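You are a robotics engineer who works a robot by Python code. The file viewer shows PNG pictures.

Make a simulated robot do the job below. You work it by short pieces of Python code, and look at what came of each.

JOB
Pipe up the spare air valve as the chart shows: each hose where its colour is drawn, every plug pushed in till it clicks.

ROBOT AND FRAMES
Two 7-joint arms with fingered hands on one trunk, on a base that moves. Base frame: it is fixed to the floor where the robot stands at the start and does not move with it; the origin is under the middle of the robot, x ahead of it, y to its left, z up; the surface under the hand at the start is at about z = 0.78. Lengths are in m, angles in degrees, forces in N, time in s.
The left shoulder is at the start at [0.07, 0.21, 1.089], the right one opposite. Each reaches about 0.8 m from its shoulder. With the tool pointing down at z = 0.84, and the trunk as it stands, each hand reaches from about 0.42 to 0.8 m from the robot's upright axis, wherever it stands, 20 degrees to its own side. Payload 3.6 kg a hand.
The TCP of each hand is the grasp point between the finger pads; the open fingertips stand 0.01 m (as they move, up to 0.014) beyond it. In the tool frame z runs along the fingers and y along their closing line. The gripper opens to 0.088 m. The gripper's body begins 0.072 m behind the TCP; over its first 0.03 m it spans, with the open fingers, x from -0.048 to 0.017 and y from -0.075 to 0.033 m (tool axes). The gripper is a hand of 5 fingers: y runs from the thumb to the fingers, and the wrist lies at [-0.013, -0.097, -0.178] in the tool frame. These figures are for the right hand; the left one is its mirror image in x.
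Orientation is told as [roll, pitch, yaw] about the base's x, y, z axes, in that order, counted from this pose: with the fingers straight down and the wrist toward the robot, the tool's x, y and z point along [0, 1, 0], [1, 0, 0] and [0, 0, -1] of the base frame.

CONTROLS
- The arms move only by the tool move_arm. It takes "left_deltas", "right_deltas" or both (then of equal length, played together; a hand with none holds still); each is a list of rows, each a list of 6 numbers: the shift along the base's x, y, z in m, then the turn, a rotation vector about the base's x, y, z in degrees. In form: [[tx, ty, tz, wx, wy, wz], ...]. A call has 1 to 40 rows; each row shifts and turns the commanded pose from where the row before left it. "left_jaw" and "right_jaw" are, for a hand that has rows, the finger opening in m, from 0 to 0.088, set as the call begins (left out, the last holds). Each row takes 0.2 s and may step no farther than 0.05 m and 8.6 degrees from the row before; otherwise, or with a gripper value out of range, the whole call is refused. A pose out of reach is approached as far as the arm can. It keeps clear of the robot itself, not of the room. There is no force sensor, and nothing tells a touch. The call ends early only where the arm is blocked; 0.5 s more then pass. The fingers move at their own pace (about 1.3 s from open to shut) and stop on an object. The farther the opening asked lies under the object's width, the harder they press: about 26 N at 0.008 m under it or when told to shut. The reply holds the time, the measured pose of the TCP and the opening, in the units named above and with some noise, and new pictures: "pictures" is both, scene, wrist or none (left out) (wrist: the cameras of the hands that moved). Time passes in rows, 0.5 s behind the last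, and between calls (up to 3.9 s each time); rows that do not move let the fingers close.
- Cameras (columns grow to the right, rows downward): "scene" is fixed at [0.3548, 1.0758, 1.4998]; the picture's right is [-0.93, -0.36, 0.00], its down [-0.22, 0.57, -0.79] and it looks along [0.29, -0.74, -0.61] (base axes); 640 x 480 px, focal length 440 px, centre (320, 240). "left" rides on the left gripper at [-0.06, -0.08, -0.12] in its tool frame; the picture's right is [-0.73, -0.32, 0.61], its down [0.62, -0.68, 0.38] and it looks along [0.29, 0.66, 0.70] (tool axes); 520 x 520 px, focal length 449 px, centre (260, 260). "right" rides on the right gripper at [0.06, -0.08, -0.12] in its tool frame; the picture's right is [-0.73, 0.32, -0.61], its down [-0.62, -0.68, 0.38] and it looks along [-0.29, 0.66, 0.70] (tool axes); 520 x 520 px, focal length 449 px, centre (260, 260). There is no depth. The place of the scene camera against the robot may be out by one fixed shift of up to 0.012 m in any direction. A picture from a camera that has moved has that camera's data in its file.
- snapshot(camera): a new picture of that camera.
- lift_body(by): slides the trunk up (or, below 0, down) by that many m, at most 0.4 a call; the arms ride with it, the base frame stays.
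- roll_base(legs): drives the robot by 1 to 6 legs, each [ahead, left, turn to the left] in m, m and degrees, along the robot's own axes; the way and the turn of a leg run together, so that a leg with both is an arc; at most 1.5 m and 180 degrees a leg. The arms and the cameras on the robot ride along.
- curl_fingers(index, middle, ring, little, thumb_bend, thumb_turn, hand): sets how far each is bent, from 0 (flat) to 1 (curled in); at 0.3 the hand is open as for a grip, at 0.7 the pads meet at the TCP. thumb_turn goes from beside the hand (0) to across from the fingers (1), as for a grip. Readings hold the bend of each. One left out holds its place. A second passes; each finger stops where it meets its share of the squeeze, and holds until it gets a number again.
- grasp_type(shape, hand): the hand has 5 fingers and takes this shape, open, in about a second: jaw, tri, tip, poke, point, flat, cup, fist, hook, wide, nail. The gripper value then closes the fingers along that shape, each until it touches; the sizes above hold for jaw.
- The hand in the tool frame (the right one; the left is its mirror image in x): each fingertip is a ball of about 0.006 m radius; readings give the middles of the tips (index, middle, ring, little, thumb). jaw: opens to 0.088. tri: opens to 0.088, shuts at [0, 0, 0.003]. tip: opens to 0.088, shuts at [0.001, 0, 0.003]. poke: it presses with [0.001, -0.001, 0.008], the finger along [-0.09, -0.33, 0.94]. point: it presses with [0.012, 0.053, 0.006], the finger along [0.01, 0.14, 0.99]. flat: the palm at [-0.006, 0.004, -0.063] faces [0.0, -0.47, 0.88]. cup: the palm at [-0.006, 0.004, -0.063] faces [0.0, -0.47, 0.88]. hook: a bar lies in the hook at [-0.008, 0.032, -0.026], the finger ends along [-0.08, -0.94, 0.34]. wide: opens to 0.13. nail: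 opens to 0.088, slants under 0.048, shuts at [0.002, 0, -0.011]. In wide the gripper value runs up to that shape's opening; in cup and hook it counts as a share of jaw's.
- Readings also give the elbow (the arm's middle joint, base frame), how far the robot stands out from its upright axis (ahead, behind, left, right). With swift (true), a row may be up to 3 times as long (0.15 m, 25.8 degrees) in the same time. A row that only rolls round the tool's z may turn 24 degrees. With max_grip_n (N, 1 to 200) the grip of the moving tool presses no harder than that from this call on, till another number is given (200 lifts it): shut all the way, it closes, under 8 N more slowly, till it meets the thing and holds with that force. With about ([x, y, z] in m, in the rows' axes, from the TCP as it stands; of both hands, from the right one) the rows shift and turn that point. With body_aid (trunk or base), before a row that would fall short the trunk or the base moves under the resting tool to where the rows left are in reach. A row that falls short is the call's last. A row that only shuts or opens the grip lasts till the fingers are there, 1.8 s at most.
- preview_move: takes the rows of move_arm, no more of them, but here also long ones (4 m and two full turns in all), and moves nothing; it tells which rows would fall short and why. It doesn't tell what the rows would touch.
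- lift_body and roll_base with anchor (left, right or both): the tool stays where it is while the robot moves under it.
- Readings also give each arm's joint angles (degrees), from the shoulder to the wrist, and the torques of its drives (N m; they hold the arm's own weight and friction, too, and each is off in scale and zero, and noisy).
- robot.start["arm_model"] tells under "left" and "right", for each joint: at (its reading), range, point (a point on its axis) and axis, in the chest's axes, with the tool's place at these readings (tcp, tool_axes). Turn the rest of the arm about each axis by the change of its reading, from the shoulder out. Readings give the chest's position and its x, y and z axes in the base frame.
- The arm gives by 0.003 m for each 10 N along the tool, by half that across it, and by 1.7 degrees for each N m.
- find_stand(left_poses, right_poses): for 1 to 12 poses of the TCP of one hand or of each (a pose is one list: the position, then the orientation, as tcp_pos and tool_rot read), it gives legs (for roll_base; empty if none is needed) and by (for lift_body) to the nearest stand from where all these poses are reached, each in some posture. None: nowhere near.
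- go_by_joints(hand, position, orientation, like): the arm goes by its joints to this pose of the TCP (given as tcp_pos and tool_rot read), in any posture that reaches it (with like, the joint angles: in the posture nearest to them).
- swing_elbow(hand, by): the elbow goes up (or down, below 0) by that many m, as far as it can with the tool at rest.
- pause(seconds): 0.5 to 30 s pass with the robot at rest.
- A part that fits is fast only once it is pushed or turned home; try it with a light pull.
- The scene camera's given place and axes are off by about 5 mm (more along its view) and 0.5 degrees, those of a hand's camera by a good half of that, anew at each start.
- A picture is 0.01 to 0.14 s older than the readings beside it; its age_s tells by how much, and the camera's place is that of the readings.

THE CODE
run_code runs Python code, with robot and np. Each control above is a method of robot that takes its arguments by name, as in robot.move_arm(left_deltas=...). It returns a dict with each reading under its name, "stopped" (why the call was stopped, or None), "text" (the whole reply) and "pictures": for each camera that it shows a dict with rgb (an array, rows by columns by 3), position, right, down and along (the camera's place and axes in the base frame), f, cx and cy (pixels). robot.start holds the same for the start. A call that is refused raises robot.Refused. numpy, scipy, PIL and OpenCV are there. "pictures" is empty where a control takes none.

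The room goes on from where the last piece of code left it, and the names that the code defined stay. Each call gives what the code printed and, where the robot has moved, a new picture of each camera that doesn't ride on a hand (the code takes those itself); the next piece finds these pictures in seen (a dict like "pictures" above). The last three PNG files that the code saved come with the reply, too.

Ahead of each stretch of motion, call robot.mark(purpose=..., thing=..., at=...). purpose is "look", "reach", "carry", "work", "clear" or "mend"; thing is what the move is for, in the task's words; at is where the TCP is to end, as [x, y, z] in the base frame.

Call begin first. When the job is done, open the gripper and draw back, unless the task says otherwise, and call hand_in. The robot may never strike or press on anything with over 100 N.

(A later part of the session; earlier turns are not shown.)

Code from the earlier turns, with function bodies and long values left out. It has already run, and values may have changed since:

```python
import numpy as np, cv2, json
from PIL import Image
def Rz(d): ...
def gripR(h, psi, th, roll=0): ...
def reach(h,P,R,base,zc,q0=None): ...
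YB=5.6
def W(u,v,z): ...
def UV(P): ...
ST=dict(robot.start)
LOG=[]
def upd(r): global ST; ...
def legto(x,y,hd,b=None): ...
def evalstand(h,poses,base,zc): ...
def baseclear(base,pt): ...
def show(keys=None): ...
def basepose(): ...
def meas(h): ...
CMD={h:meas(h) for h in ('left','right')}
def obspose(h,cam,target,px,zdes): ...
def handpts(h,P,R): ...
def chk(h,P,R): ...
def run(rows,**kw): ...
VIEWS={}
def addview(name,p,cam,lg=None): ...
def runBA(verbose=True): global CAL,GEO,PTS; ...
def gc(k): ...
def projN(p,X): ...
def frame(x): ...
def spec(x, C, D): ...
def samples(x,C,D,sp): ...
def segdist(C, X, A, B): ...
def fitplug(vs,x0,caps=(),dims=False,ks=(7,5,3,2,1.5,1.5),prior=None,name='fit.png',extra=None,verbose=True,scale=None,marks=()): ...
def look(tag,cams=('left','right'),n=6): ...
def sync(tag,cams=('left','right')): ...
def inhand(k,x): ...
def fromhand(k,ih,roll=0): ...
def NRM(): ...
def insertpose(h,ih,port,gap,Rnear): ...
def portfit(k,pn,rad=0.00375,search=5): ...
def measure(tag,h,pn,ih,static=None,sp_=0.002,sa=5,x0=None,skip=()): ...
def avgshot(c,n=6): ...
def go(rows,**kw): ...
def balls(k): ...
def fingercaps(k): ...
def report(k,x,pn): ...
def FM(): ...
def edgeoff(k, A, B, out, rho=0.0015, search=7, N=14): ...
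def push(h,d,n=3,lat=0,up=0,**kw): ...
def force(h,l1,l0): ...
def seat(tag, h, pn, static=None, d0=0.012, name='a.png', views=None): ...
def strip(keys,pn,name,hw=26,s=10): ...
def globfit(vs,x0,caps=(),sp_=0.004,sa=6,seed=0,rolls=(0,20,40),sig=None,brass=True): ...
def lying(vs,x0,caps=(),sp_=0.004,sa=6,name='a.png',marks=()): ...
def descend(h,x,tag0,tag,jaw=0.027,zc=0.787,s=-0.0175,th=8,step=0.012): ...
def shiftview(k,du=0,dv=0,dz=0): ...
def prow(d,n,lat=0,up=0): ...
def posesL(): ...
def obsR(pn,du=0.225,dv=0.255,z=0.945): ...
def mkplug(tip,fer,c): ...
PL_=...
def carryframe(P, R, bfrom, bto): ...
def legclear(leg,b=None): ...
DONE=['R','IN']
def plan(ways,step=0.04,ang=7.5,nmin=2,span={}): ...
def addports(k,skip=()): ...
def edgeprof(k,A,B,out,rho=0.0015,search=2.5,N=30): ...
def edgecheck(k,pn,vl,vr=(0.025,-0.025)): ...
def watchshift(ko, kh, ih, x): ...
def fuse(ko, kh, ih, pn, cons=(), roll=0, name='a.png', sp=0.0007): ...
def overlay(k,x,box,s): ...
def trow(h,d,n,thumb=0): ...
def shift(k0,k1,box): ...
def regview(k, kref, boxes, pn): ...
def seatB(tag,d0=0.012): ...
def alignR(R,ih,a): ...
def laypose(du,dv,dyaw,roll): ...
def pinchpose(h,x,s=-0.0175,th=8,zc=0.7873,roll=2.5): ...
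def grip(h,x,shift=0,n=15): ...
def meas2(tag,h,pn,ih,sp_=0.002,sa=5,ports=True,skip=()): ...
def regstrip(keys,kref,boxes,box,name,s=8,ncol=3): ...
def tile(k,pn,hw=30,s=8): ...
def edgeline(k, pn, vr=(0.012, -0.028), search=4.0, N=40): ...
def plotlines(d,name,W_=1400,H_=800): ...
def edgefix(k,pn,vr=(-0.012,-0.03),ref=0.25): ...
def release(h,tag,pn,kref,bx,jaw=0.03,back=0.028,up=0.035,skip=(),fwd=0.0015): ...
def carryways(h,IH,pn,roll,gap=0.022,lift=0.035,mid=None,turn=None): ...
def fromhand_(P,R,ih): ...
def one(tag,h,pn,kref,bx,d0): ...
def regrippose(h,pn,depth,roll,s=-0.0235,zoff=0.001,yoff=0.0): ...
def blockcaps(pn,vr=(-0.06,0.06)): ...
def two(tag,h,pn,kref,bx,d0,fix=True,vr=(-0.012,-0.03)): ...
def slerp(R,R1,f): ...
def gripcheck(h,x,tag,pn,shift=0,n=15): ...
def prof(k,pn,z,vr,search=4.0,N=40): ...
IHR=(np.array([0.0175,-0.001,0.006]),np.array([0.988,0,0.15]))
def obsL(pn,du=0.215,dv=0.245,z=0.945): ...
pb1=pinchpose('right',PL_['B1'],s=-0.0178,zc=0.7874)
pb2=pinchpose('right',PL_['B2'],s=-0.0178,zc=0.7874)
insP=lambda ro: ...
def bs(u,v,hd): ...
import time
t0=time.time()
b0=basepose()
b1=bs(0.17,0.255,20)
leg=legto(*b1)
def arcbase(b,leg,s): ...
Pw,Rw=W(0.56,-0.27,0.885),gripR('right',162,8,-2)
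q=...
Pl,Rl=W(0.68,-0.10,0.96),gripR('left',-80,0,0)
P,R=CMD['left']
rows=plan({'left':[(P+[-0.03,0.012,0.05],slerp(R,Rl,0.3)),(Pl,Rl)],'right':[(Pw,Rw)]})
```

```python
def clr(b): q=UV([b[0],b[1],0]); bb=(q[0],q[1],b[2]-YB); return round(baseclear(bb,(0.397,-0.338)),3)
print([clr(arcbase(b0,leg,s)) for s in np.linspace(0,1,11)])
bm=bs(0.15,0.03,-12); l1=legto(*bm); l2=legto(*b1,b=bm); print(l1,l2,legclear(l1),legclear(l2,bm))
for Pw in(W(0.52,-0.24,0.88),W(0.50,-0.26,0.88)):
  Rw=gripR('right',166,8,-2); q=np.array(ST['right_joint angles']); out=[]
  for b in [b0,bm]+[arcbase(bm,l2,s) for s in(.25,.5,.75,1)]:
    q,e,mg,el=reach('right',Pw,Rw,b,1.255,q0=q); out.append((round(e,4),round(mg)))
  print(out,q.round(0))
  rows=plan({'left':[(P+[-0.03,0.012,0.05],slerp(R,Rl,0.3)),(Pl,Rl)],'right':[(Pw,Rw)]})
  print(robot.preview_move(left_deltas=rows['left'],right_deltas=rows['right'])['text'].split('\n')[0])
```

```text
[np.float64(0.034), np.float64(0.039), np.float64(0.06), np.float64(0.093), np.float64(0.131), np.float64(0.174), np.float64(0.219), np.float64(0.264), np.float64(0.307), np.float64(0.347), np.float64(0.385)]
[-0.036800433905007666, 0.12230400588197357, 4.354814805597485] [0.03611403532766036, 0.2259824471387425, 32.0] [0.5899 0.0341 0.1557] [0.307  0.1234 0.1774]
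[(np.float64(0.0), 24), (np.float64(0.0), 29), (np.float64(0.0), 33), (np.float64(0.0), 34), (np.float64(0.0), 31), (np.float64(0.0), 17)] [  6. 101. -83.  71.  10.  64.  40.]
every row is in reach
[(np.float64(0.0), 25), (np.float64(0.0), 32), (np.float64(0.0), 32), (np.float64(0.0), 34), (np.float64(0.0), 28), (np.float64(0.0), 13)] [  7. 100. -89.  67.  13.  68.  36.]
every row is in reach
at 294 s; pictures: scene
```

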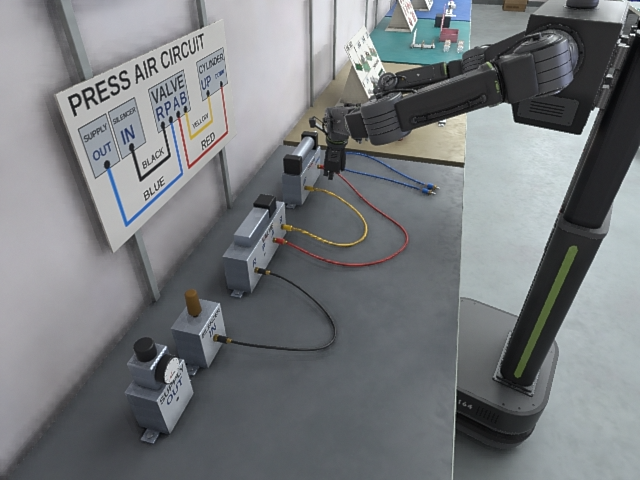

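```python
Pw,Rw=W(0.52,-0.24,0.88),gripR('right',166,8,-2)
robot.mark(purpose='reach',thing='first plug of the blue hose',at=[float(v) for v in pb1[0]])
rows=plan({'left':[(P+[-0.03,0.012,0.05],slerp(R,Rl,0.3)),(Pl,Rl)],'right':[(Pw,Rw)]})
r=go(rows,right_jaw=0.025)
r=upd(robot.roll_base(legs=[leg],anchor='right')); print(r['text'][:300]); show()
print(UV(np.r_[basepose()[:2],0]),basepose()[2]-YB)
```

```text
left t 297.8 tcp [ 0.6854 -0.0324  0.9607] err mm [-1.1  0.8  0.7] deg [ 0.23 -0.16 -0.1 ] q [98.0, 35.3, -122.5, 115.1, 45.5, -73.9, 114.9] gap 0.0316
right t 297.8 tcp [ 0.5422 -0.1886  0.8827] err mm [ 1.3 -0.5  2.7] deg [ 0.  -0.   0.1] q [54.7, 40.0, -83.2, 103.8, -93.3, 49.0, 148.3] gap 0.0246
time_s: 305.7
left_tcp_pos: [0.5346, 0.6218, 0.9615]
left_tool_rot: [0.2, -0.2, 46.3]
left_finger_gap: 0.0316
left_shape: tri
left_bend: [0.56, 0.56, 0.95, 0.96, 0.56, 1.0]
left_fingertips: [[-0.0072, 0.0211, 0.0036], [0.0073, 0.0218, 0.0029], [0.0213, -0.0053, -0.0466], [0.031, -0.0066, -0.0519], [
time_s 305.7
left_tcp_pos [0.5346, 0.6218, 0.9615]
left_tool_rot [0.2, -0.2, 46.3]
right_tcp_pos [0.5422, -0.1849, 0.8828]
right_tool_rot [8.0, -2.1, 76.6]
left_joint angles [99.5, 35.0, -123.4, 115.2, 46.6, -73.2, 115.1]
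right_joint angles [32.8, 101.3, -101.8, 70.5, -0.5, 64.4, 46.3]
left_elbow [0.2812, 0.7476, 1.2818]
right_elbow [0.4063, -0.1713, 1.2755]
robot x, y, heading [0.1433, 0.2732, 25.8]
chest position [0.1427, 0.2726, 1.2541]
stands out [0.557, 0.267, 0.438, 0.742]
[0.1686 0.2574 0.    ] 20.050302961778407
at 306 s; pictures: scene
```

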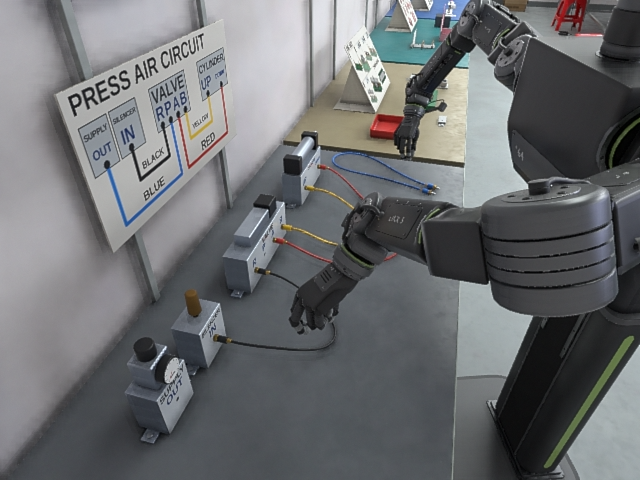

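```python
CMD['right']=meas('right'); CMD['left']=meas('left')
Pg,Rg=pb1; Pa=Pg+[0,0,0.045]; Po,Ro=obsL('P',z=0.95)
P,R=CMD['left']
rows=plan({'left':[(Po+[-0.02,0.02,0.05],slerp(R,Ro,0.75)),(Po,Ro)],'right':[(Pa,Rg)]},span={'right':(0.3,1)}); print(len(rows['left']))
r=go(rows,right_jaw=0.025)
look('125'); x=lying(['R125'],PL_['B1'],caps=fingercaps('R125'),marks=balls('R125'))
addports('L125',skip=DONE); runBA(False)
Image.fromarray(np.hstack([VIEWS[k]['p']['rgb'] for k in('L125','R125')])).save('b.png')
```

```text
18
left t 310.6 tcp [0.6516 0.5331 0.8477] err mm [ 0.  2. -0.] deg [0.14 0.28 0.29] q [84.3, 11.9, -138.7, 59.1, 15.7, 26.8, 71.1] gap 0.0316
right t 310.6 tcp [ 0.472  -0.1521  0.8354] err mm [-1.3  0.3 -0. ] deg [-0.41 -0.04 -0.2 ] q [30.9, 100.1, -111.5, 81.9, 7.1, 53.9, 30.7] gap 0.0246
glob [1.02, 0.98, 0.93]
plug [  0.4551  -0.1513   0.789  166.6215   1.0289  -2.8945] sd [0.11 0.14 0.2 ] [0.4 0.4 1.4] cost 14.3 n [43] 
L125 P [233.5 121.7] off [0.39 0.05] res 0.056 con 0.88
at 311 s; pictures: scene, a.png, b.png
```

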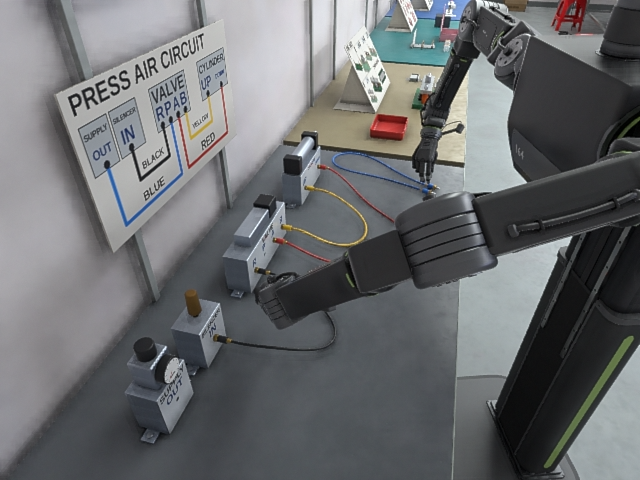

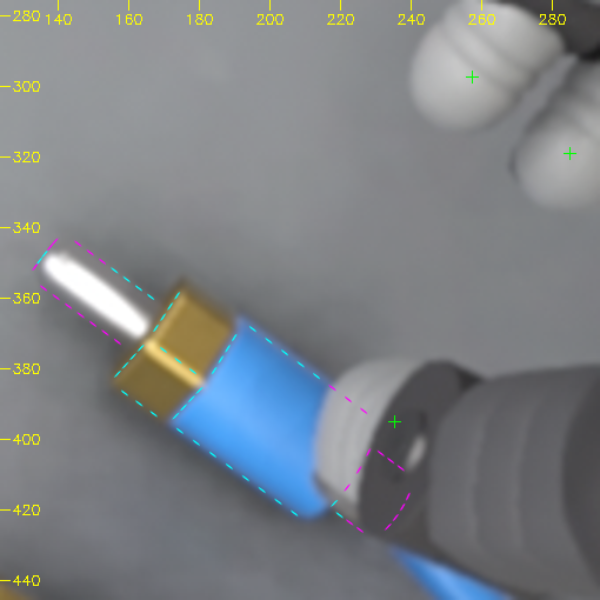

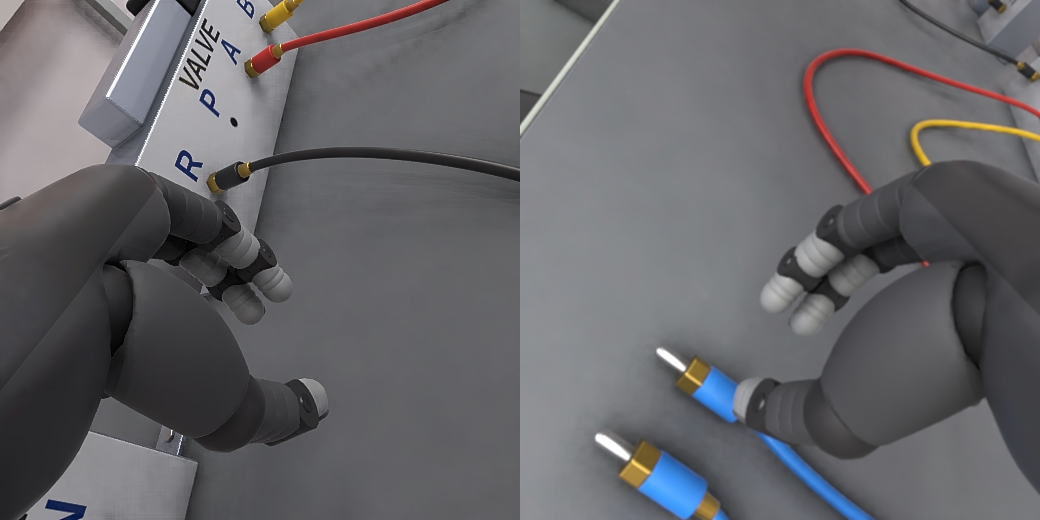

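```python
PL_['B2']=lying(['R125'],PL_['B2'],caps=fingercaps('R125'),name=None)
x=descend('right',x,'125','126',jaw=0.025,zc=0.7869,s=-0.0178); show(['right_fingertips'])
```

```text
glob [1.02, 1.01, 0.98]
plug [  0.4469  -0.1878   0.789  167.194    1.0913  10.5544] sd [0.07 0.07 0.19] [0.2 0.3 1.1] cost 23.4 n [57] 
right t 312.2 tcp [ 0.4718 -0.1536  0.7917] err mm [-1.2  1.1  1.8] deg [ 0.39 -0.09  0.18] q [28.9, 90.7, -117.1, 73.0, 20.5, 55.9, 24.2] gap 0.0246
glob [1.01, 0.96, 0.93]
plug [  0.4538  -0.1514   0.789  167.5405   1.2964  -6.4685] sd [0.12 0.14 0.2 ] [0.5 0.6 1.3] cost 18.0 n [51] 
tip in -383.35 left -524.32 up -36.10 mm; yaw 162.2 pitch 1.3;  [s -11.1 dy -19.9 out 0.1] [s -24.8 dy -19.8 out -1.2] [s -18.2 dy 17.2 out 0.4] inhand [17.5 -1.9  4.7] [ 0.993 -0.012  0.117]
ball z [np.float64(0.7899), np.float64(0.7882), np.float64(0.7881)]
right_fingertips [[0.0068, 0.0181, 0.0033], [-0.007, 0.0182, 0.003], [-0.0214, -0.0063, -0.0458], [-0.0299, -0.0073, -0.0523], [-0.0007, -0.0189, 0.0022]]
at 312 s; pictures: scene, a.png
```

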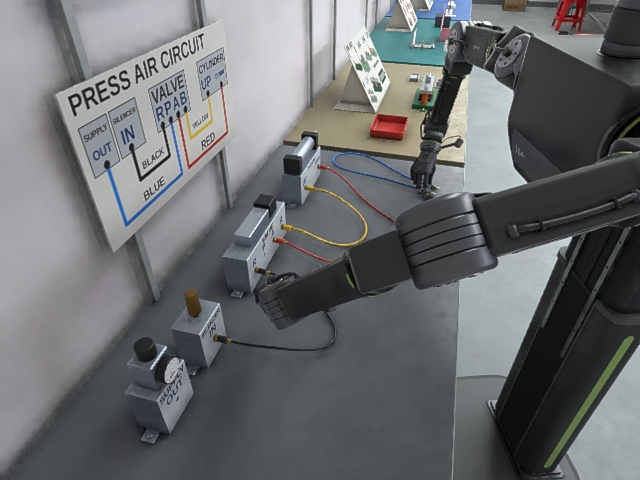

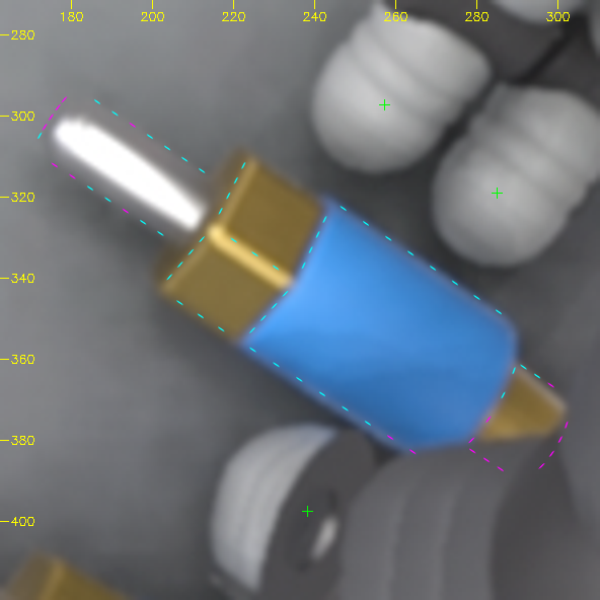

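```python
x,IH=gripcheck('right',x,'127','P',n=16)
P1,R1,psi0,dpsi=carryways('right',IH,'P',25); P,R=CMD['right']; print(P1,psi0,dpsi)
for nm,w in dict(a=[((0.50,-0.05,0.87),145,0),((0.53,0.11,0.89),100,8),((0.58,0.26,0.885),50,18),((0.655,0.33,0.85),14,24)],b=[((0.52,-0.04,0.87),145,0),((0.57,0.11,0.89),100,10),((0.61,0.26,0.885),50,22),((0.665,0.33,0.85),14,25)]).items():
    ways=[(P+[0.0,0.004,0.035],gripR('right',psi0-2,8,-1))]+[(np.array(p),gripR('right',ps,8,ro)) for p,ps,ro in w]+[(P1,R1)]
    rows=plan({'right':ways},ang=8.3,step=0.045); print(nm,len(rows['right']),robot.preview_move(right_deltas=rows['right'])['text'].split('\n')[0]); globals()['rows_'+nm]=rows
    print(robot.preview_move(right_deltas=rows['right']+prow(0.048,2))['text'].split('\n')[0]) if len(rows['right'])<39 else None
```

```text
right t 314.0 tcp [ 0.4717 -0.1537  0.7914] err mm [-1.3  1.   1.5] deg [0.44 0.1  0.09] q [28.8, 90.6, -117.2, 72.9, 20.6, 56.0, 24.1] gap 0.0087
right_fingertips [[0.0056, 0.0101, 0.0034], [-0.0087, 0.0099, 0.0021], [-0.0206, -0.0061, -0.0502], [-0.0303, -0.0064, -0.0562], [0.0003, -0.011, 0.002]]
right_bend [0.67, 0.67, 0.99, 1.0, 0.66, 1.0]
glob [1.0, 0.97, 0.91]
plug [  0.4558  -0.1477   0.7852 163.2873   0.5051  -8.6969] sd [0.28 0.5  0.76] [0.7 0.8 1.3] cost 12.6 n [45] 
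tip in -380.66 left -459.72 up -40.05 mm; yaw 158.0 pitch 0.5;  [s -10.3 dy -8.6 out 3.4] [s -24.7 dy -9.3 out 2.7] [s -17.0 dy 12.1 out 3.9] inhand [15.9  2.1  8.2] [0.989 0.06  0.136]
[0.7262 0.343  0.8313] 163.28726505572968 -157.9640468886459
a 33 every row is in reach
every row is in reach
b 33 every row is in reach
every row is in reach
at 314 s; pictures: scene, a.png
```

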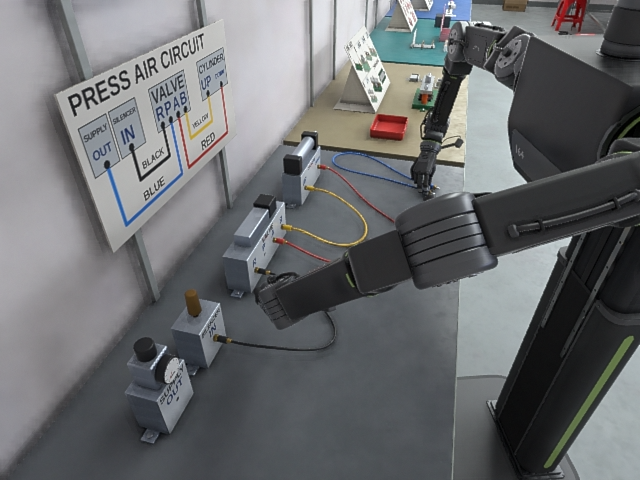

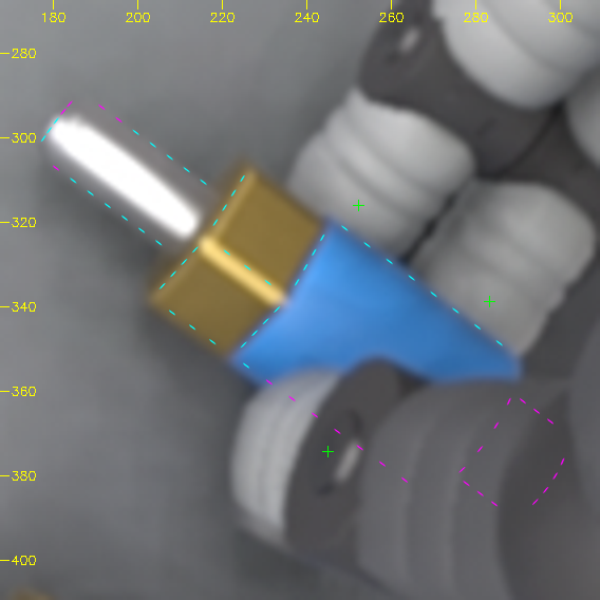

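```python
def ontable(k,x,z=0.7886):
    C=gc(k)['position']; y=np.array(x); y[:3]=C+(x[:3]-C)*(z-C[2])/(x[2]-C[2]); return y
x=ontable('R127',x); IH=report('R127',x,'P')
P1,R1,psi0,dpsi=carryways('right',IH,'P',25); P,R=CMD['right']
w=[((0.50,-0.05,0.87),145,0),((0.53,0.11,0.89),100,8),((0.58,0.26,0.885),50,18),((0.655,0.33,0.85),14,24)]
ways=[(P+[0.0,0.004,0.035],gripR('right',psi0-2,8,-1))]+[(np.array(p),gripR('right',ps,8,ro)) for p,ps,ro in w]+[(P1,R1)]
robot.mark(purpose='carry',thing='blue plug to valve port P',at=[float(v) for v in P1])
r=go(plan({'right':ways},ang=8.3,step=0.045)); show(['right_fingertips'])
boxesP=[(170,145,208,185)]
look('128'); print(regview('L128','L125',boxesP,'P'))
x,IH=meas2('128','right','P',IH,ports=True,skip=DONE)
Image.fromarray(np.hstack([VIEWS[k]['p']['rgb'] for k in('L128','R128')])).save('b.png')
```

```text
tip in -382.12 left -461.73 up -36.67 mm; yaw 158.0 pitch 0.5;  [s -11.0 dy -10.8 out -0.0] [s -25.3 dy -11.5 out -0.7] [s -17.7 dy 9.9 out 0.5] inhand [17.1 -0.1  4.9] [0.989 0.06  0.136]
right t 321.1 tcp [0.7249 0.3429 0.8261] err mm [-0.7  0.5 -1.1] deg [-0.11  0.3   0.6 ] q [72.0, 31.1, -104.7, 76.5, 67.0, -72.1, 165.4] gap 0.0093
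right_fingertips [[0.0086, 0.0093, 0.0018], [-0.0087, 0.0099, 0.0021], [-0.0214, -0.0038, -0.0551], [-0.0308, -0.0052, -0.0602], [-0.0022, -0.0121, 0.0013]]
[ 0.46 -0.84]
R128 P [122.5  252.41] off [-2.74 -1.04] res 0.043 con 0.46
glob [2.08, 1.95, 1.92]
plug [ 0.7409  0.3486  0.8228 13.8659  0.1973 17.3266] sd [0.06 0.06 0.1 ] [0.3 0.4 1.3] cost 38.0 n [61, 51] 
tip in -24.03 left 4.78 up -2.43 mm; yaw 8.5 pitch 0.2;  [s -8.9 dy -11.0 out 3.6] [s -25.8 dy -10.5 out 0.1] [s -18.1 dy 11.0 out 2.4] inhand [15.9 -2.4  7. ] [ 0.98  -0.07   0.186]
at 321 s; pictures: scene, a.png, b.png
```

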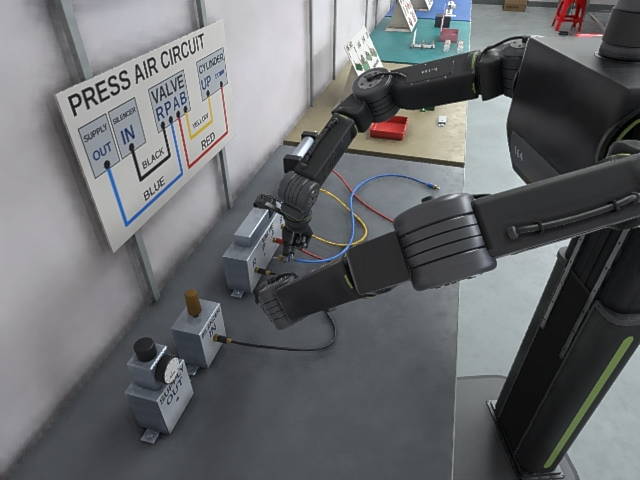

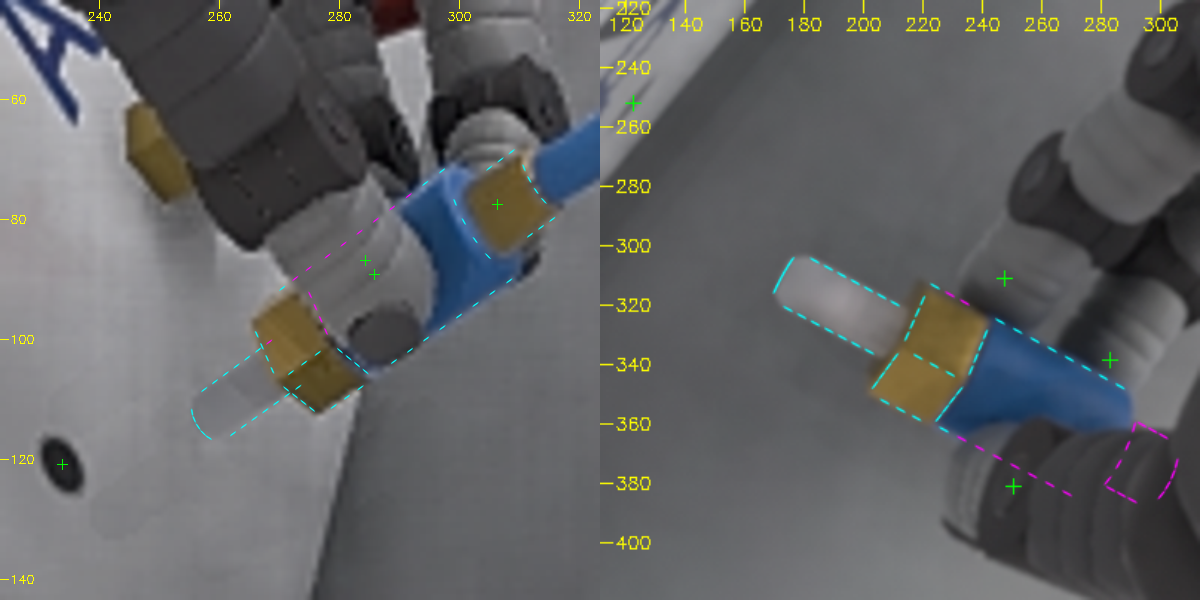

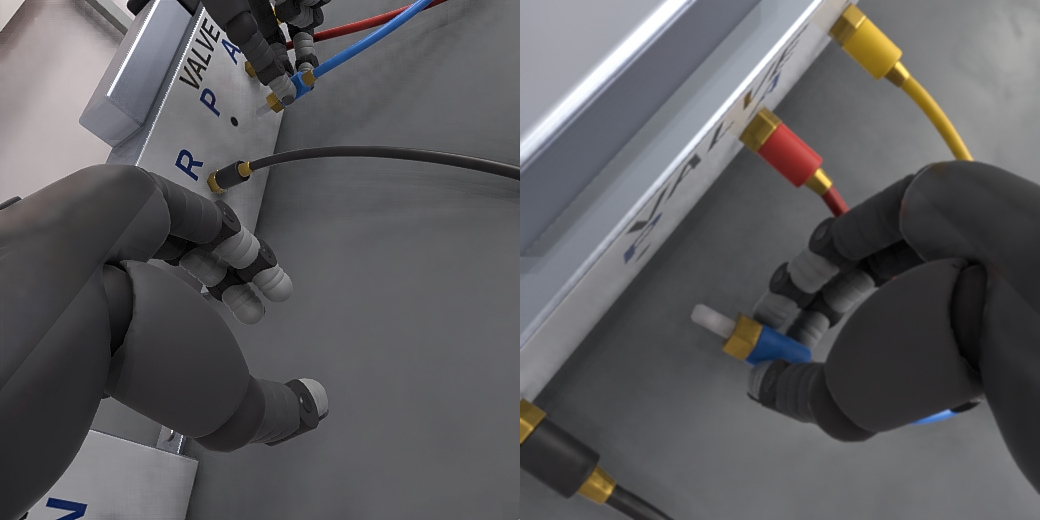

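```python
sync('128',('right',))
P1,R1=insertpose('right',IH,'P',0.002,CMD['right'][1])
robot.mark(purpose='work',thing='blue plug into valve port P',at=[float(v) for v in P1+NRM()*0.016])
r=go(plan({'right':[(P1,R1)]},step=0.011,ang=5))
look('129'); print(regview('L129','L125',boxesP,'P'))
x,IH=meas2('129','right','P',IH,ports=False,sp_=0.001,sa=2); show(['right_fingertips'])
```

```text
right t 322.2 tcp [0.7457 0.3446 0.8275] err mm [-0.5  1.  -0.9] deg [ 0.19  0.01 -0.42] q [72.1, 27.8, -104.0, 68.3, 70.9, -73.0, 168.4] gap 0.0093
[ 0.54 -0.95]
glob [1.87, 1.77, 1.76]
plug [ 0.7625  0.3485  0.8243  4.0379 -0.239  17.5429] sd [0.07 0.05 0.11] [0.2 0.3 1.2] cost 37.3 n [54, 45] 
tip in -2.31 left 0.23 up -1.04 mm; yaw -1.3 pitch -0.2;  [s -10.9 dy -10.1 out 2.8] [s -26.1 dy -10.0 out 0.5] [s -16.7 dy 9.9 out 1.7] inhand [16.2 -1.5  7.4] [ 0.982 -0.053  0.184]
right_fingertips [[0.0066, 0.0092, 0.0026], [-0.0087, 0.0099, 0.0021], [-0.0214, -0.0038, -0.0551], [-0.0308, -0.0052, -0.0602], [-0.0004, -0.0105, 0.0026]]
at 322 s; pictures: scene, a.png
```

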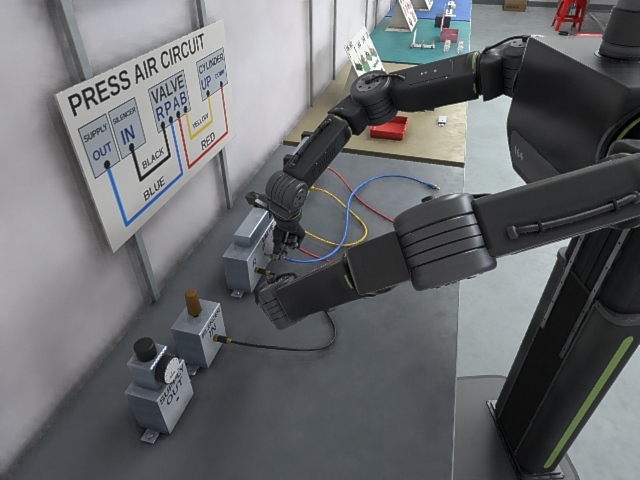

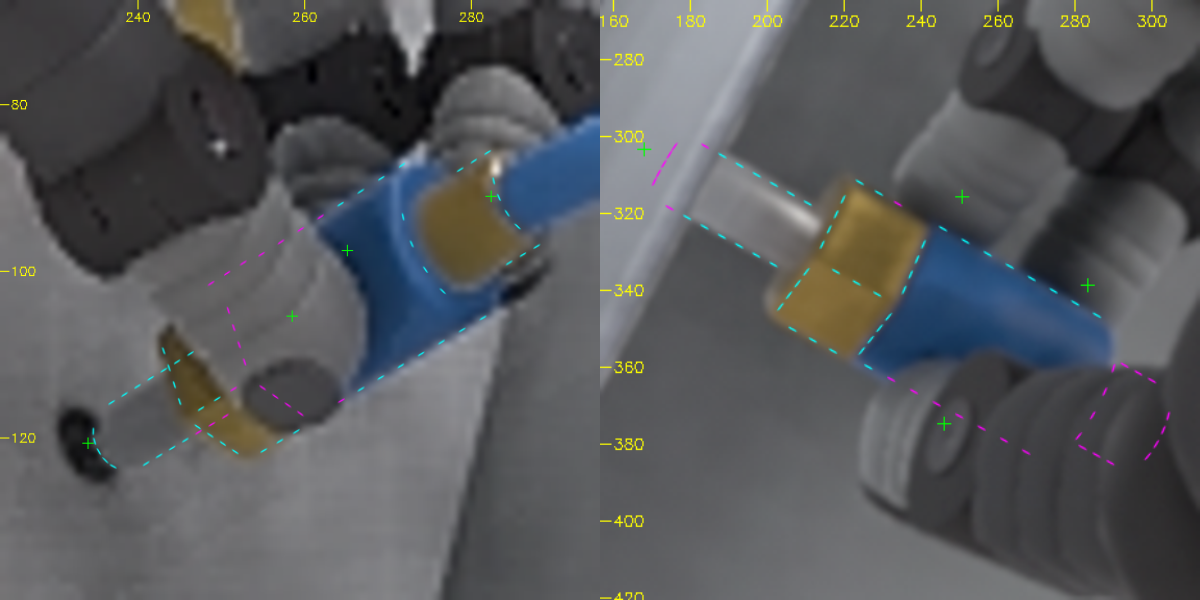

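```python
F0=LOG[-1]
r=run({'right':prow(0.0017,1,-0.0002,0.001)+prow(0.009,3)}); show(['right_fingertips'])
x,ih=one('130','right','P','L125',boxesP,0.004)
```

```text
right t 323.6 tcp [0.7575 0.3453 0.83  ] err mm [0.6 0.9 0.6] deg [ 0.09  0.1  -0.48] q [72.1, 26.7, -103.3, 64.9, 71.8, -73.0, 165.7] gap 0.0078
right_fingertips [[0.0066, 0.0092, 0.0026], [-0.0058, 0.0099, 0.0033], [-0.0214, -0.0038, -0.0551], [-0.0308, -0.0052, -0.0602], [-0.0008, -0.011, 0.002]]
shift [ 0.04 -0.33]
glob [0.78, 0.76, 0.76]
plug [ 0.7729  0.3486  0.8259  7.3398 -0.2305 15.0154] sd [0.41 0.28 0.24] [0.7 0.5 2.9] cost 17.7 n [55] 
tip in 8.04 left 0.24 up 0.51 mm; yaw 2.0 pitch -0.2;  [s -11.2 dy -9.8 out 2.7] [s -23.1 dy -9.2 out -0.4] [s -16.3 dy 10.9 out 2.3] inhand [15.8 -1.8  7.6] [ 0.973 -0.107  0.206]
F [ 7.5  1.  -0.7] tcp [-21.6  -2.1   4.7]
at 324 s; pictures: scene, a.png
```

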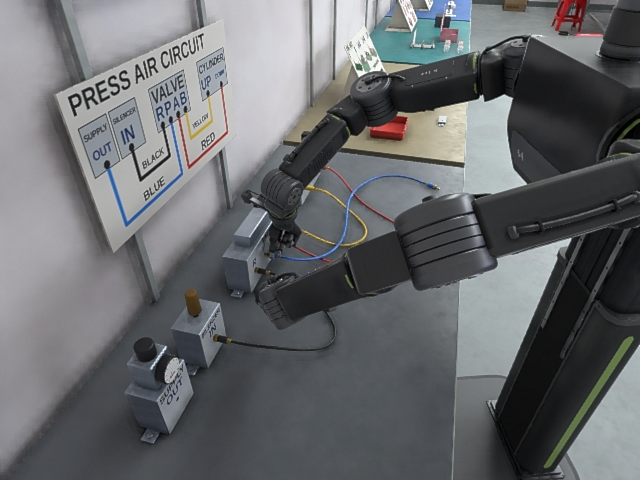

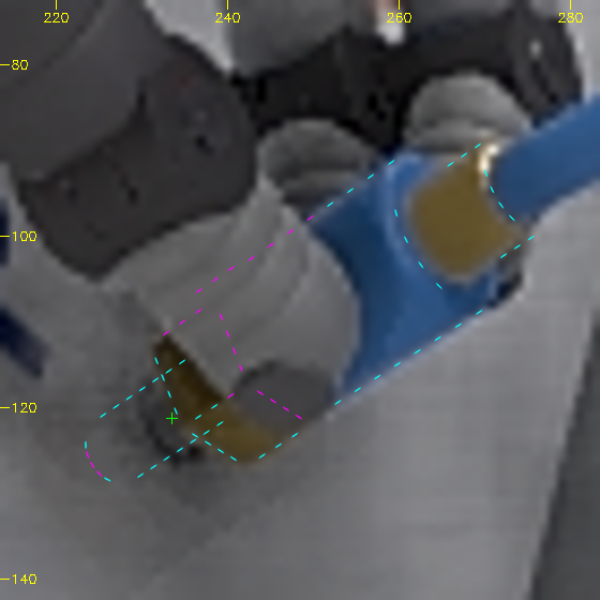

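```python
r=run({'right':trow('right',0.0028,1)+[[0.]*6]+trow('right',-0.004,2)})
print(force('right',LOG[-1],F0).round(1)); show(['right_fingertips'])
x,ih=one('131','right','P','L125',boxesP,0.0095)
d=(x[:3]-PTS['P'])@NRM()+0.014; assert 0.0078<d<0.012
Pg,Rg=regrippose('right','P',d,25,s=-0.0233,zoff=0.0012); print((FM().T@(Pg-PTS['P'])*1e3).round(1))
robot.mark(purpose='work',thing='blue plug in valve port P: take it further back to press it home',at=[float(v) for v in Pg])
rows=plan({'right':[(Pg,Rg)]},step=0.008,ang=5); rows['right']=[[0.]*6]+rows['right']
r=go(rows,right_jaw=0.02); show(['right_fingertips'])
x,ih=two('132','right','P','L125',boxesP,d,vr=(0.012,0.028))
```

```text
right t 324.8 tcp [0.7574 0.3451 0.8287] err mm [ 1.7  0.8 -0.7] deg [-0.01 -0.08 -0.46] q [72.0, 26.8, -103.2, 65.0, 71.5, -72.9, 165.8] gap 0.0078
[2.4 0.1 0.2]
right_fingertips [[0.0066, 0.0092, 0.0026], [-0.0093, 0.0101, 0.0033], [-0.0214, -0.0038, -0.0551], [-0.0308, -0.0052, -0.0602], [-0.0018, -0.011, 0.0024]]
shift [ 0.13 -1.08]
glob [0.78, 0.75, 0.75]
plug [ 0.7734  0.3488  0.8253  6.6712 -0.0622 17.9742] sd [0.34 0.25 0.17] [0.6 0.4 2.7] cost 16.1 n [53] 
tip in 8.59 left 0.23 up -0.02 mm; yaw 1.3 pitch -0.1;  [s -10.4 dy -10.1 out 2.5] [s -25.9 dy -9.5 out -1.3] [s -16.7 dy 10.7 out 1.5] inhand [15.2 -1.9  7.2] [ 0.975 -0.097  0.2  ]
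F [2.4 0.1 0.2] tcp [-21.7  -2.3   3.4]
[-28.9  -0.5   1.1]
right t 326.8 tcp [0.7511 0.3484 0.8261] err mm [ 1.   2.1 -0.3] deg [ 0.38  0.22 -0.44] q [71.8, 27.4, -103.3, 66.4, 71.2, -72.0, 161.8] gap 0.0208
right_fingertips [[0.0068, 0.0161, 0.0032], [-0.0069, 0.0163, 0.003], [-0.0212, -0.0063, -0.0471], [-0.0301, -0.0071, -0.0535], [-0.0004, -0.0172, 0.0027]]
shift [ 0.46 -0.95] edge 0.6
glob [1.65, 1.57, 1.54]
tip in 7.88 left 0.44 up 0.47 mm; yaw 0.2 pitch 0.3;  [s -15.5 dy -15.6 out -1.9] [s -29.1 dy -15.6 out -3.5] [s -22.2 dy 17.8 out -2.3] inhand [22.1  0.3  3.5] [ 0.99  -0.014  0.138]
F [ 0.4  0.1 -0.5] tcp [-27.7   1.5   0.8]
at 327 s; pictures: scene, a.png
```

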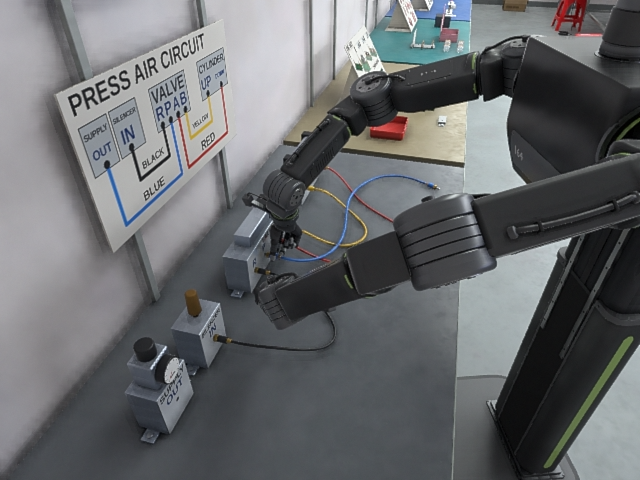

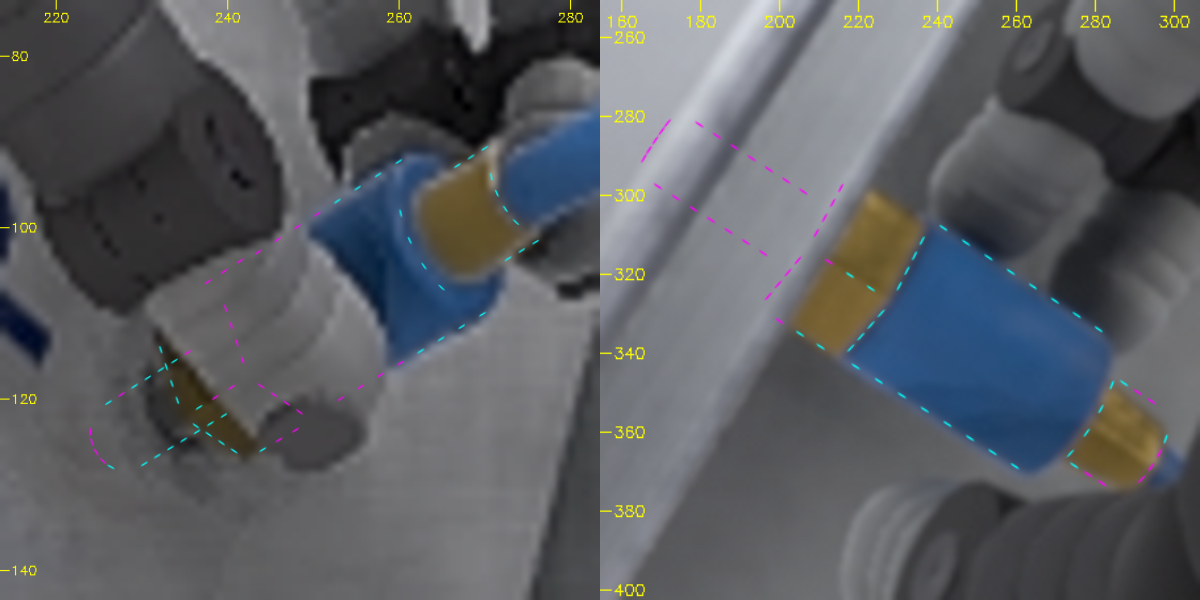

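```python
F0=LOG[-1]
r=run({'right':prow(-0.0017,1,-0.0003,0.0003)})
r=run({'right':[[0.]*6]},right_jaw=0.0,max_grip_n=26); show(['right_fingertips']); print(force('right',LOG[-1],F0).round(1))
robot.mark(purpose='work',thing='blue plug in valve port P: press till it clicks',at=[float(v) for v in CMD['right'][0]+NRM()*0.017])
r=run({'right':trow('right',0.014,5,thumb=0.0012)}); show(['right_fingertips'])
x,ih=one('133','right','P','L125',boxesP,0.0135)
```

```text
right t 327.4 tcp [0.7487 0.3471 0.8273] err mm [0.2 1.3 0.6] deg [ 0.4   0.04 -0.53] q [71.8, 27.7, -103.3, 67.0, 71.1, -72.0, 162.3] gap 0.0208
right t 328.8 tcp [0.7504 0.3472 0.8254] err mm [ 1.9  1.4 -1.3] deg [ 0.4   0.04 -0.53] q [71.8, 27.7, -103.3, 67.0, 71.0, -72.0, 162.3] gap 0.0084
right_fingertips [[0.0054, 0.0116, 0.0036], [-0.0087, 0.0082, 0.002], [-0.0215, -0.0067, -0.0507], [-0.0301, -0.0058, -0.0556], [0.0002, -0.0075, 0.0011]]
[-1.3 -1.9  1.8]
right t 330.3 tcp [0.7552 0.3491 0.8255] err mm [-7.1  0.9 -1.7] deg [ 0.15  0.56 -0.47] q [71.3, 26.0, -102.6, 62.6, 72.2, -72.0, 159.2] gap 0.0088
right_fingertips [[0.0037, 0.0126, 0.0032], [-0.0096, 0.0083, 0.0028], [-0.0213, -0.0046, -0.0544], [-0.0307, -0.0047, -0.0586], [-0.0035, -0.007, 0.0009]]
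shift [0.1  0.66]
glob [0.85, 0.84, 0.82]
plug [ 0.7755  0.349   0.8254  8.8284 -2.0416 22.781 ] sd [0.37 0.25 0.22] [0.7 0.5 5.6] cost 12.6 n [37] 
tip in 10.64 left 0.68 up -0.41 mm; yaw 3.5 pitch -2.0;  [s -16.7 dy -10.4 out -4.4] [s -29.6 dy -5.4 out -6.4] [s -23.2 dy 9.5 out -3.3] inhand [20.4  1.3  2. ] [ 0.98  -0.051  0.191]
F [23.5  0.2  1.6] tcp [-23.6   1.9   0.2]
at 330 s; pictures: scene, a.png
```

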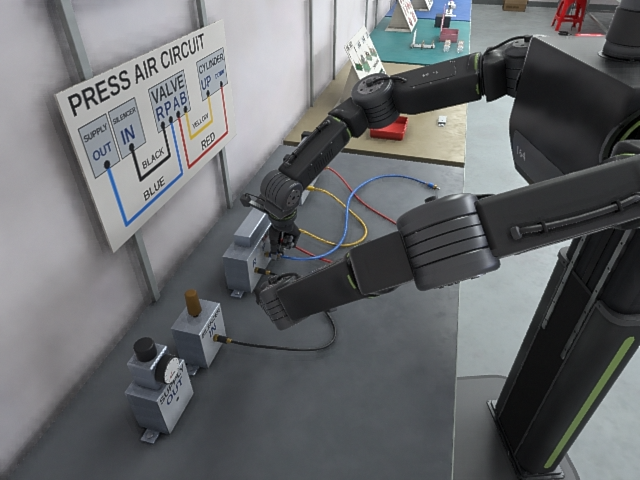

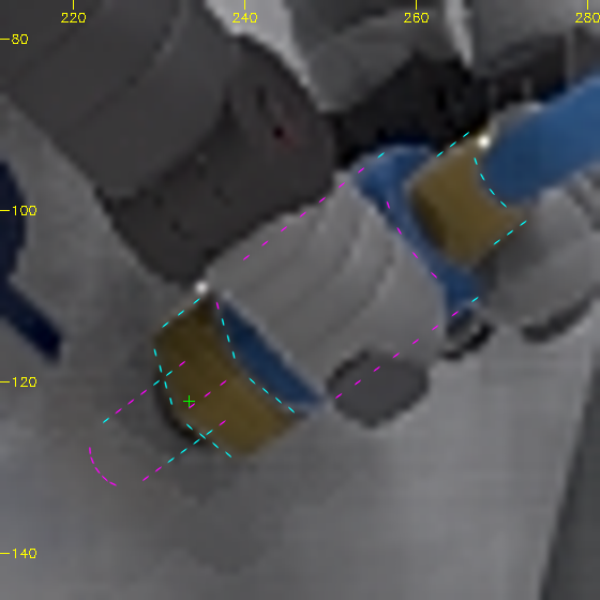

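```python
r=run({'right':prow(0.0015,2,0.003,-0.0003)}); show(['right_fingertips'])
x,ih=one('134','right','P','L125',boxesP,0.0125)
```

```text
right t 331.0 tcp [0.757  0.3507 0.8252] err mm [-6.5 -0.6 -1.7] deg [ 0.16  0.47 -0.62] q [71.2, 25.3, -102.4, 61.3, 72.3, -71.9, 158.7] gap 0.0089
right_fingertips [[0.0037, 0.0126, 0.0032], [-0.0096, 0.0083, 0.0028], [-0.0213, -0.0046, -0.0544], [-0.0307, -0.0047, -0.0586], [-0.0021, -0.0058, 0.0018]]
shift [0.61 0.81]
glob [0.81, 0.81, 0.8]
plug [ 0.7782  0.3494  0.8263  3.6609 -1.165  14.3222] sd [0.4  0.28 0.27] [0.6 0.4 3.6] cost 14.4 n [47] 
tip in 13.32 left -0.41 up 0.72 mm; yaw -1.7 pitch -1.2;  [s -16.8 dy -10.4 out -4.8] [s -30.2 dy -6.4 out -6.3] [s -23.2 dy 7.9 out -4.3] inhand [21.3  2.6  0.8] [0.989 0.023 0.143]
F [19.5  1.3  1.9] tcp [-21.6   3.3  -0.1]
at 331 s; pictures: scene, a.png
```

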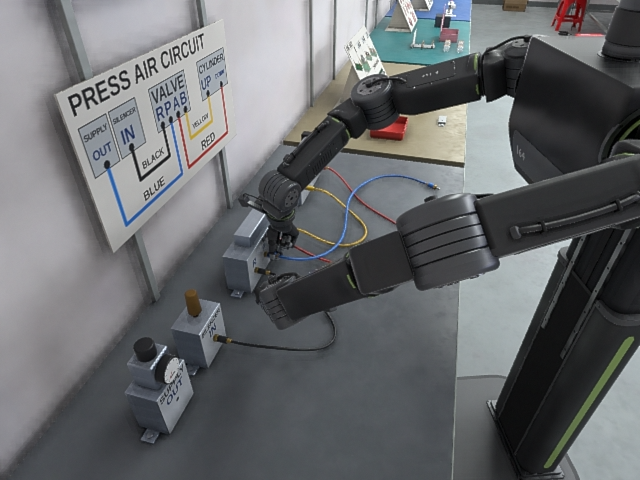

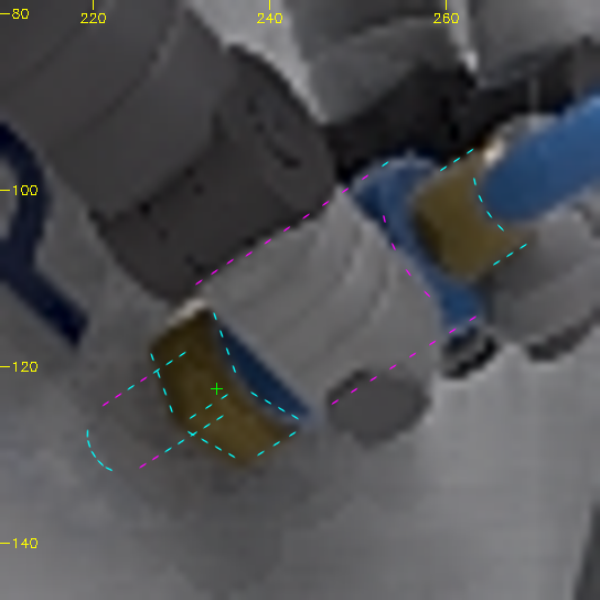

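```python
r=run({'right':prow(0.0042,2,0.0005,0)}); show(['right_fingertips'])
x,ih=one('135','right','P','L125',boxesP,0.014)
regstrip(['L133','L134','L135'],'L125',boxesP,(215,85,275,145),'b.png',s=9)
```

```text
right t 331.7 tcp [0.759  0.3521 0.8247] err mm [-8.6 -0.1 -2.2] deg [ 0.14  0.74 -0.49] q [71.0, 24.6, -102.2, 59.9, 72.7, -72.0, 157.7] gap 0.0089
right_fingertips [[0.0045, 0.0124, 0.0027], [-0.0095, 0.0096, 0.0031], [-0.0213, -0.0046, -0.0544], [-0.0307, -0.0047, -0.0586], [-0.003, -0.006, 0.0006]]
shift [0.35 1.59]
glob [0.83, 0.83, 0.82]
plug [ 0.7791  0.3494  0.8259  4.5944 -0.1494 17.6863] sd [0.36 0.3  0.29] [0.5 0.5 3.8] cost 11.1 n [44] 
tip in 14.28 left -0.25 up 0.56 mm; yaw -0.7 pitch -0.1;  [s -15.2 dy -8.7 out -4.8] [s -29.0 dy -5.9 out -6.9] [s -22.9 dy 9.7 out -3.7] inhand [20.2  3.7 -0.1] [0.992 0.    0.13 ]
F [28.3  2.9  2.8] tcp [-19.5   4.5  -0.6]
at 332 s; pictures: scene, a.png, b.png
```

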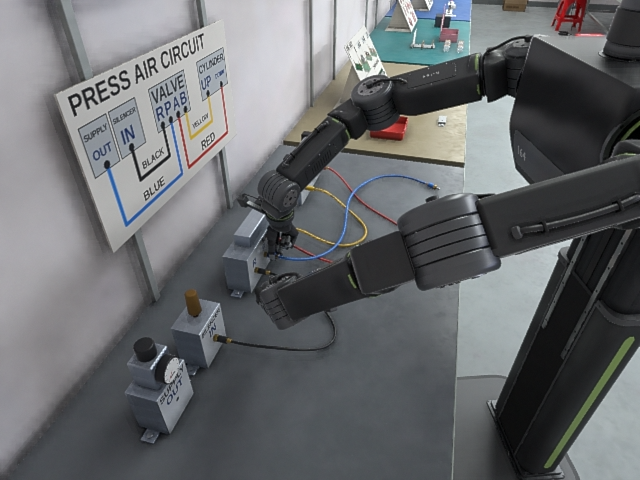

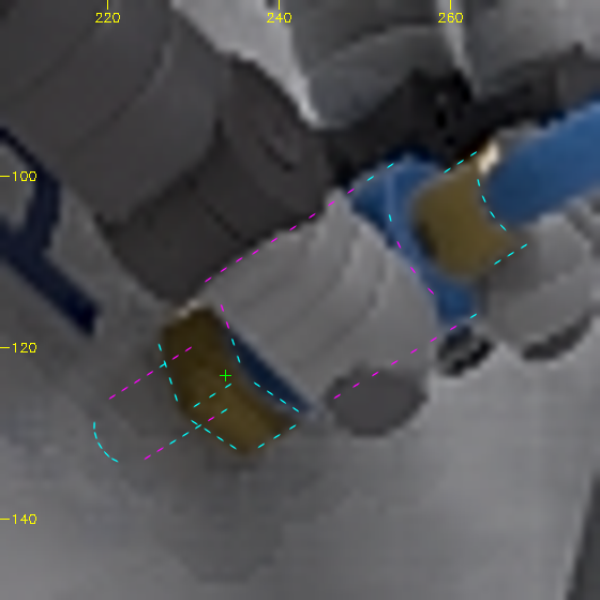

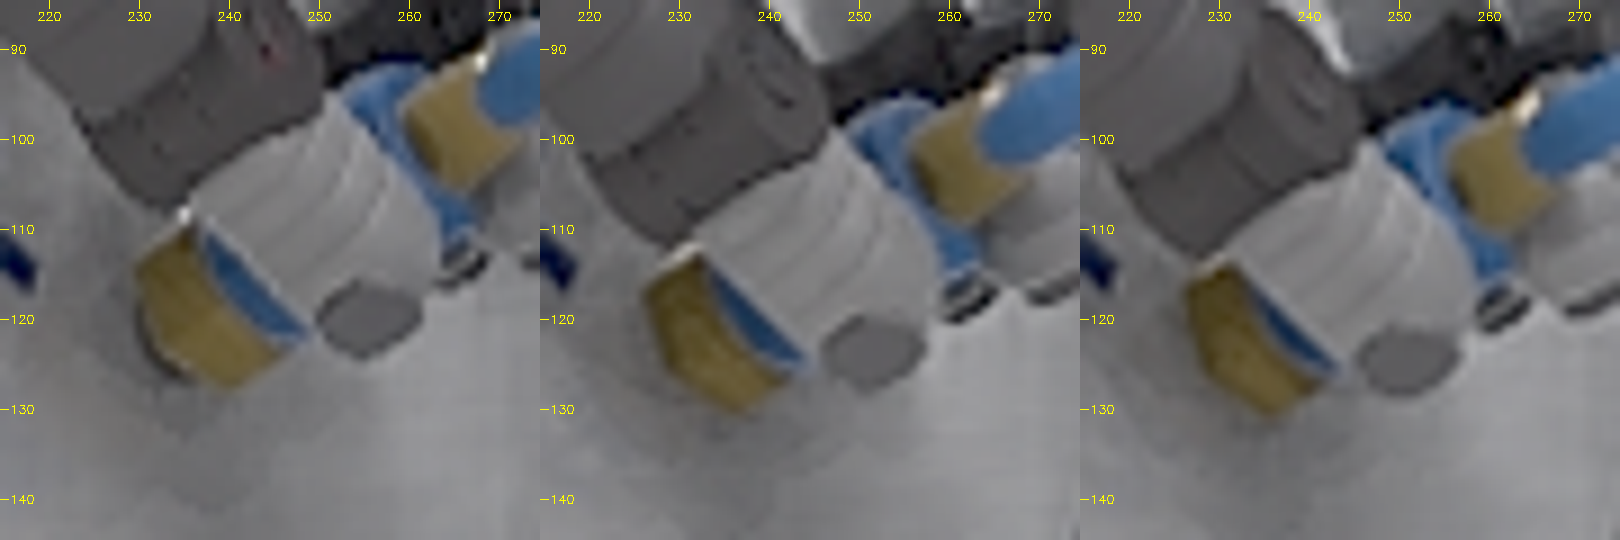

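```python
robot.mark(purpose='work',thing='blue plug in valve port P: light pull check',at=[float(v) for v in CMD['right'][0]-NRM()*0.0128])
r=run({'right':prow(-0.0128,4,-0.003,-0.0003)})
x,ih=one('136','right','P','L125',boxesP,0.014)
```

```text
right t 332.7 tcp [0.7563 0.3496 0.8238] err mm [ 1.1  1.6 -2.8] deg [ 0.4   0.04 -0.53] q [71.2, 26.5, -102.3, 64.1, 71.1, -72.0, 160.5] gap 0.0084
shift [ 1.22 -2.76]
glob [0.85, 0.85, 0.84]
plug [ 0.7798  0.3496  0.8247  8.9586 -0.7246 34.2637] sd [0.34 0.27 0.24] [0.6 0.4 4.8] cost 14.0 n [42] 
tip in 14.97 left 1.00 up -0.81 mm; yaw 3.6 pitch -0.7;  [s -19.5 dy -9.4 out -4.9] [s -31.9 dy -3.2 out -6.2] [s -23.8 dy 9.6 out -2.9] inhand [23.5  1.8  2.4] [ 0.982 -0.06   0.181]
F [ 0.3 -4.3  2.3] tcp [-22.4   2.3  -1.5]
at 333 s; pictures: scene, a.png
```

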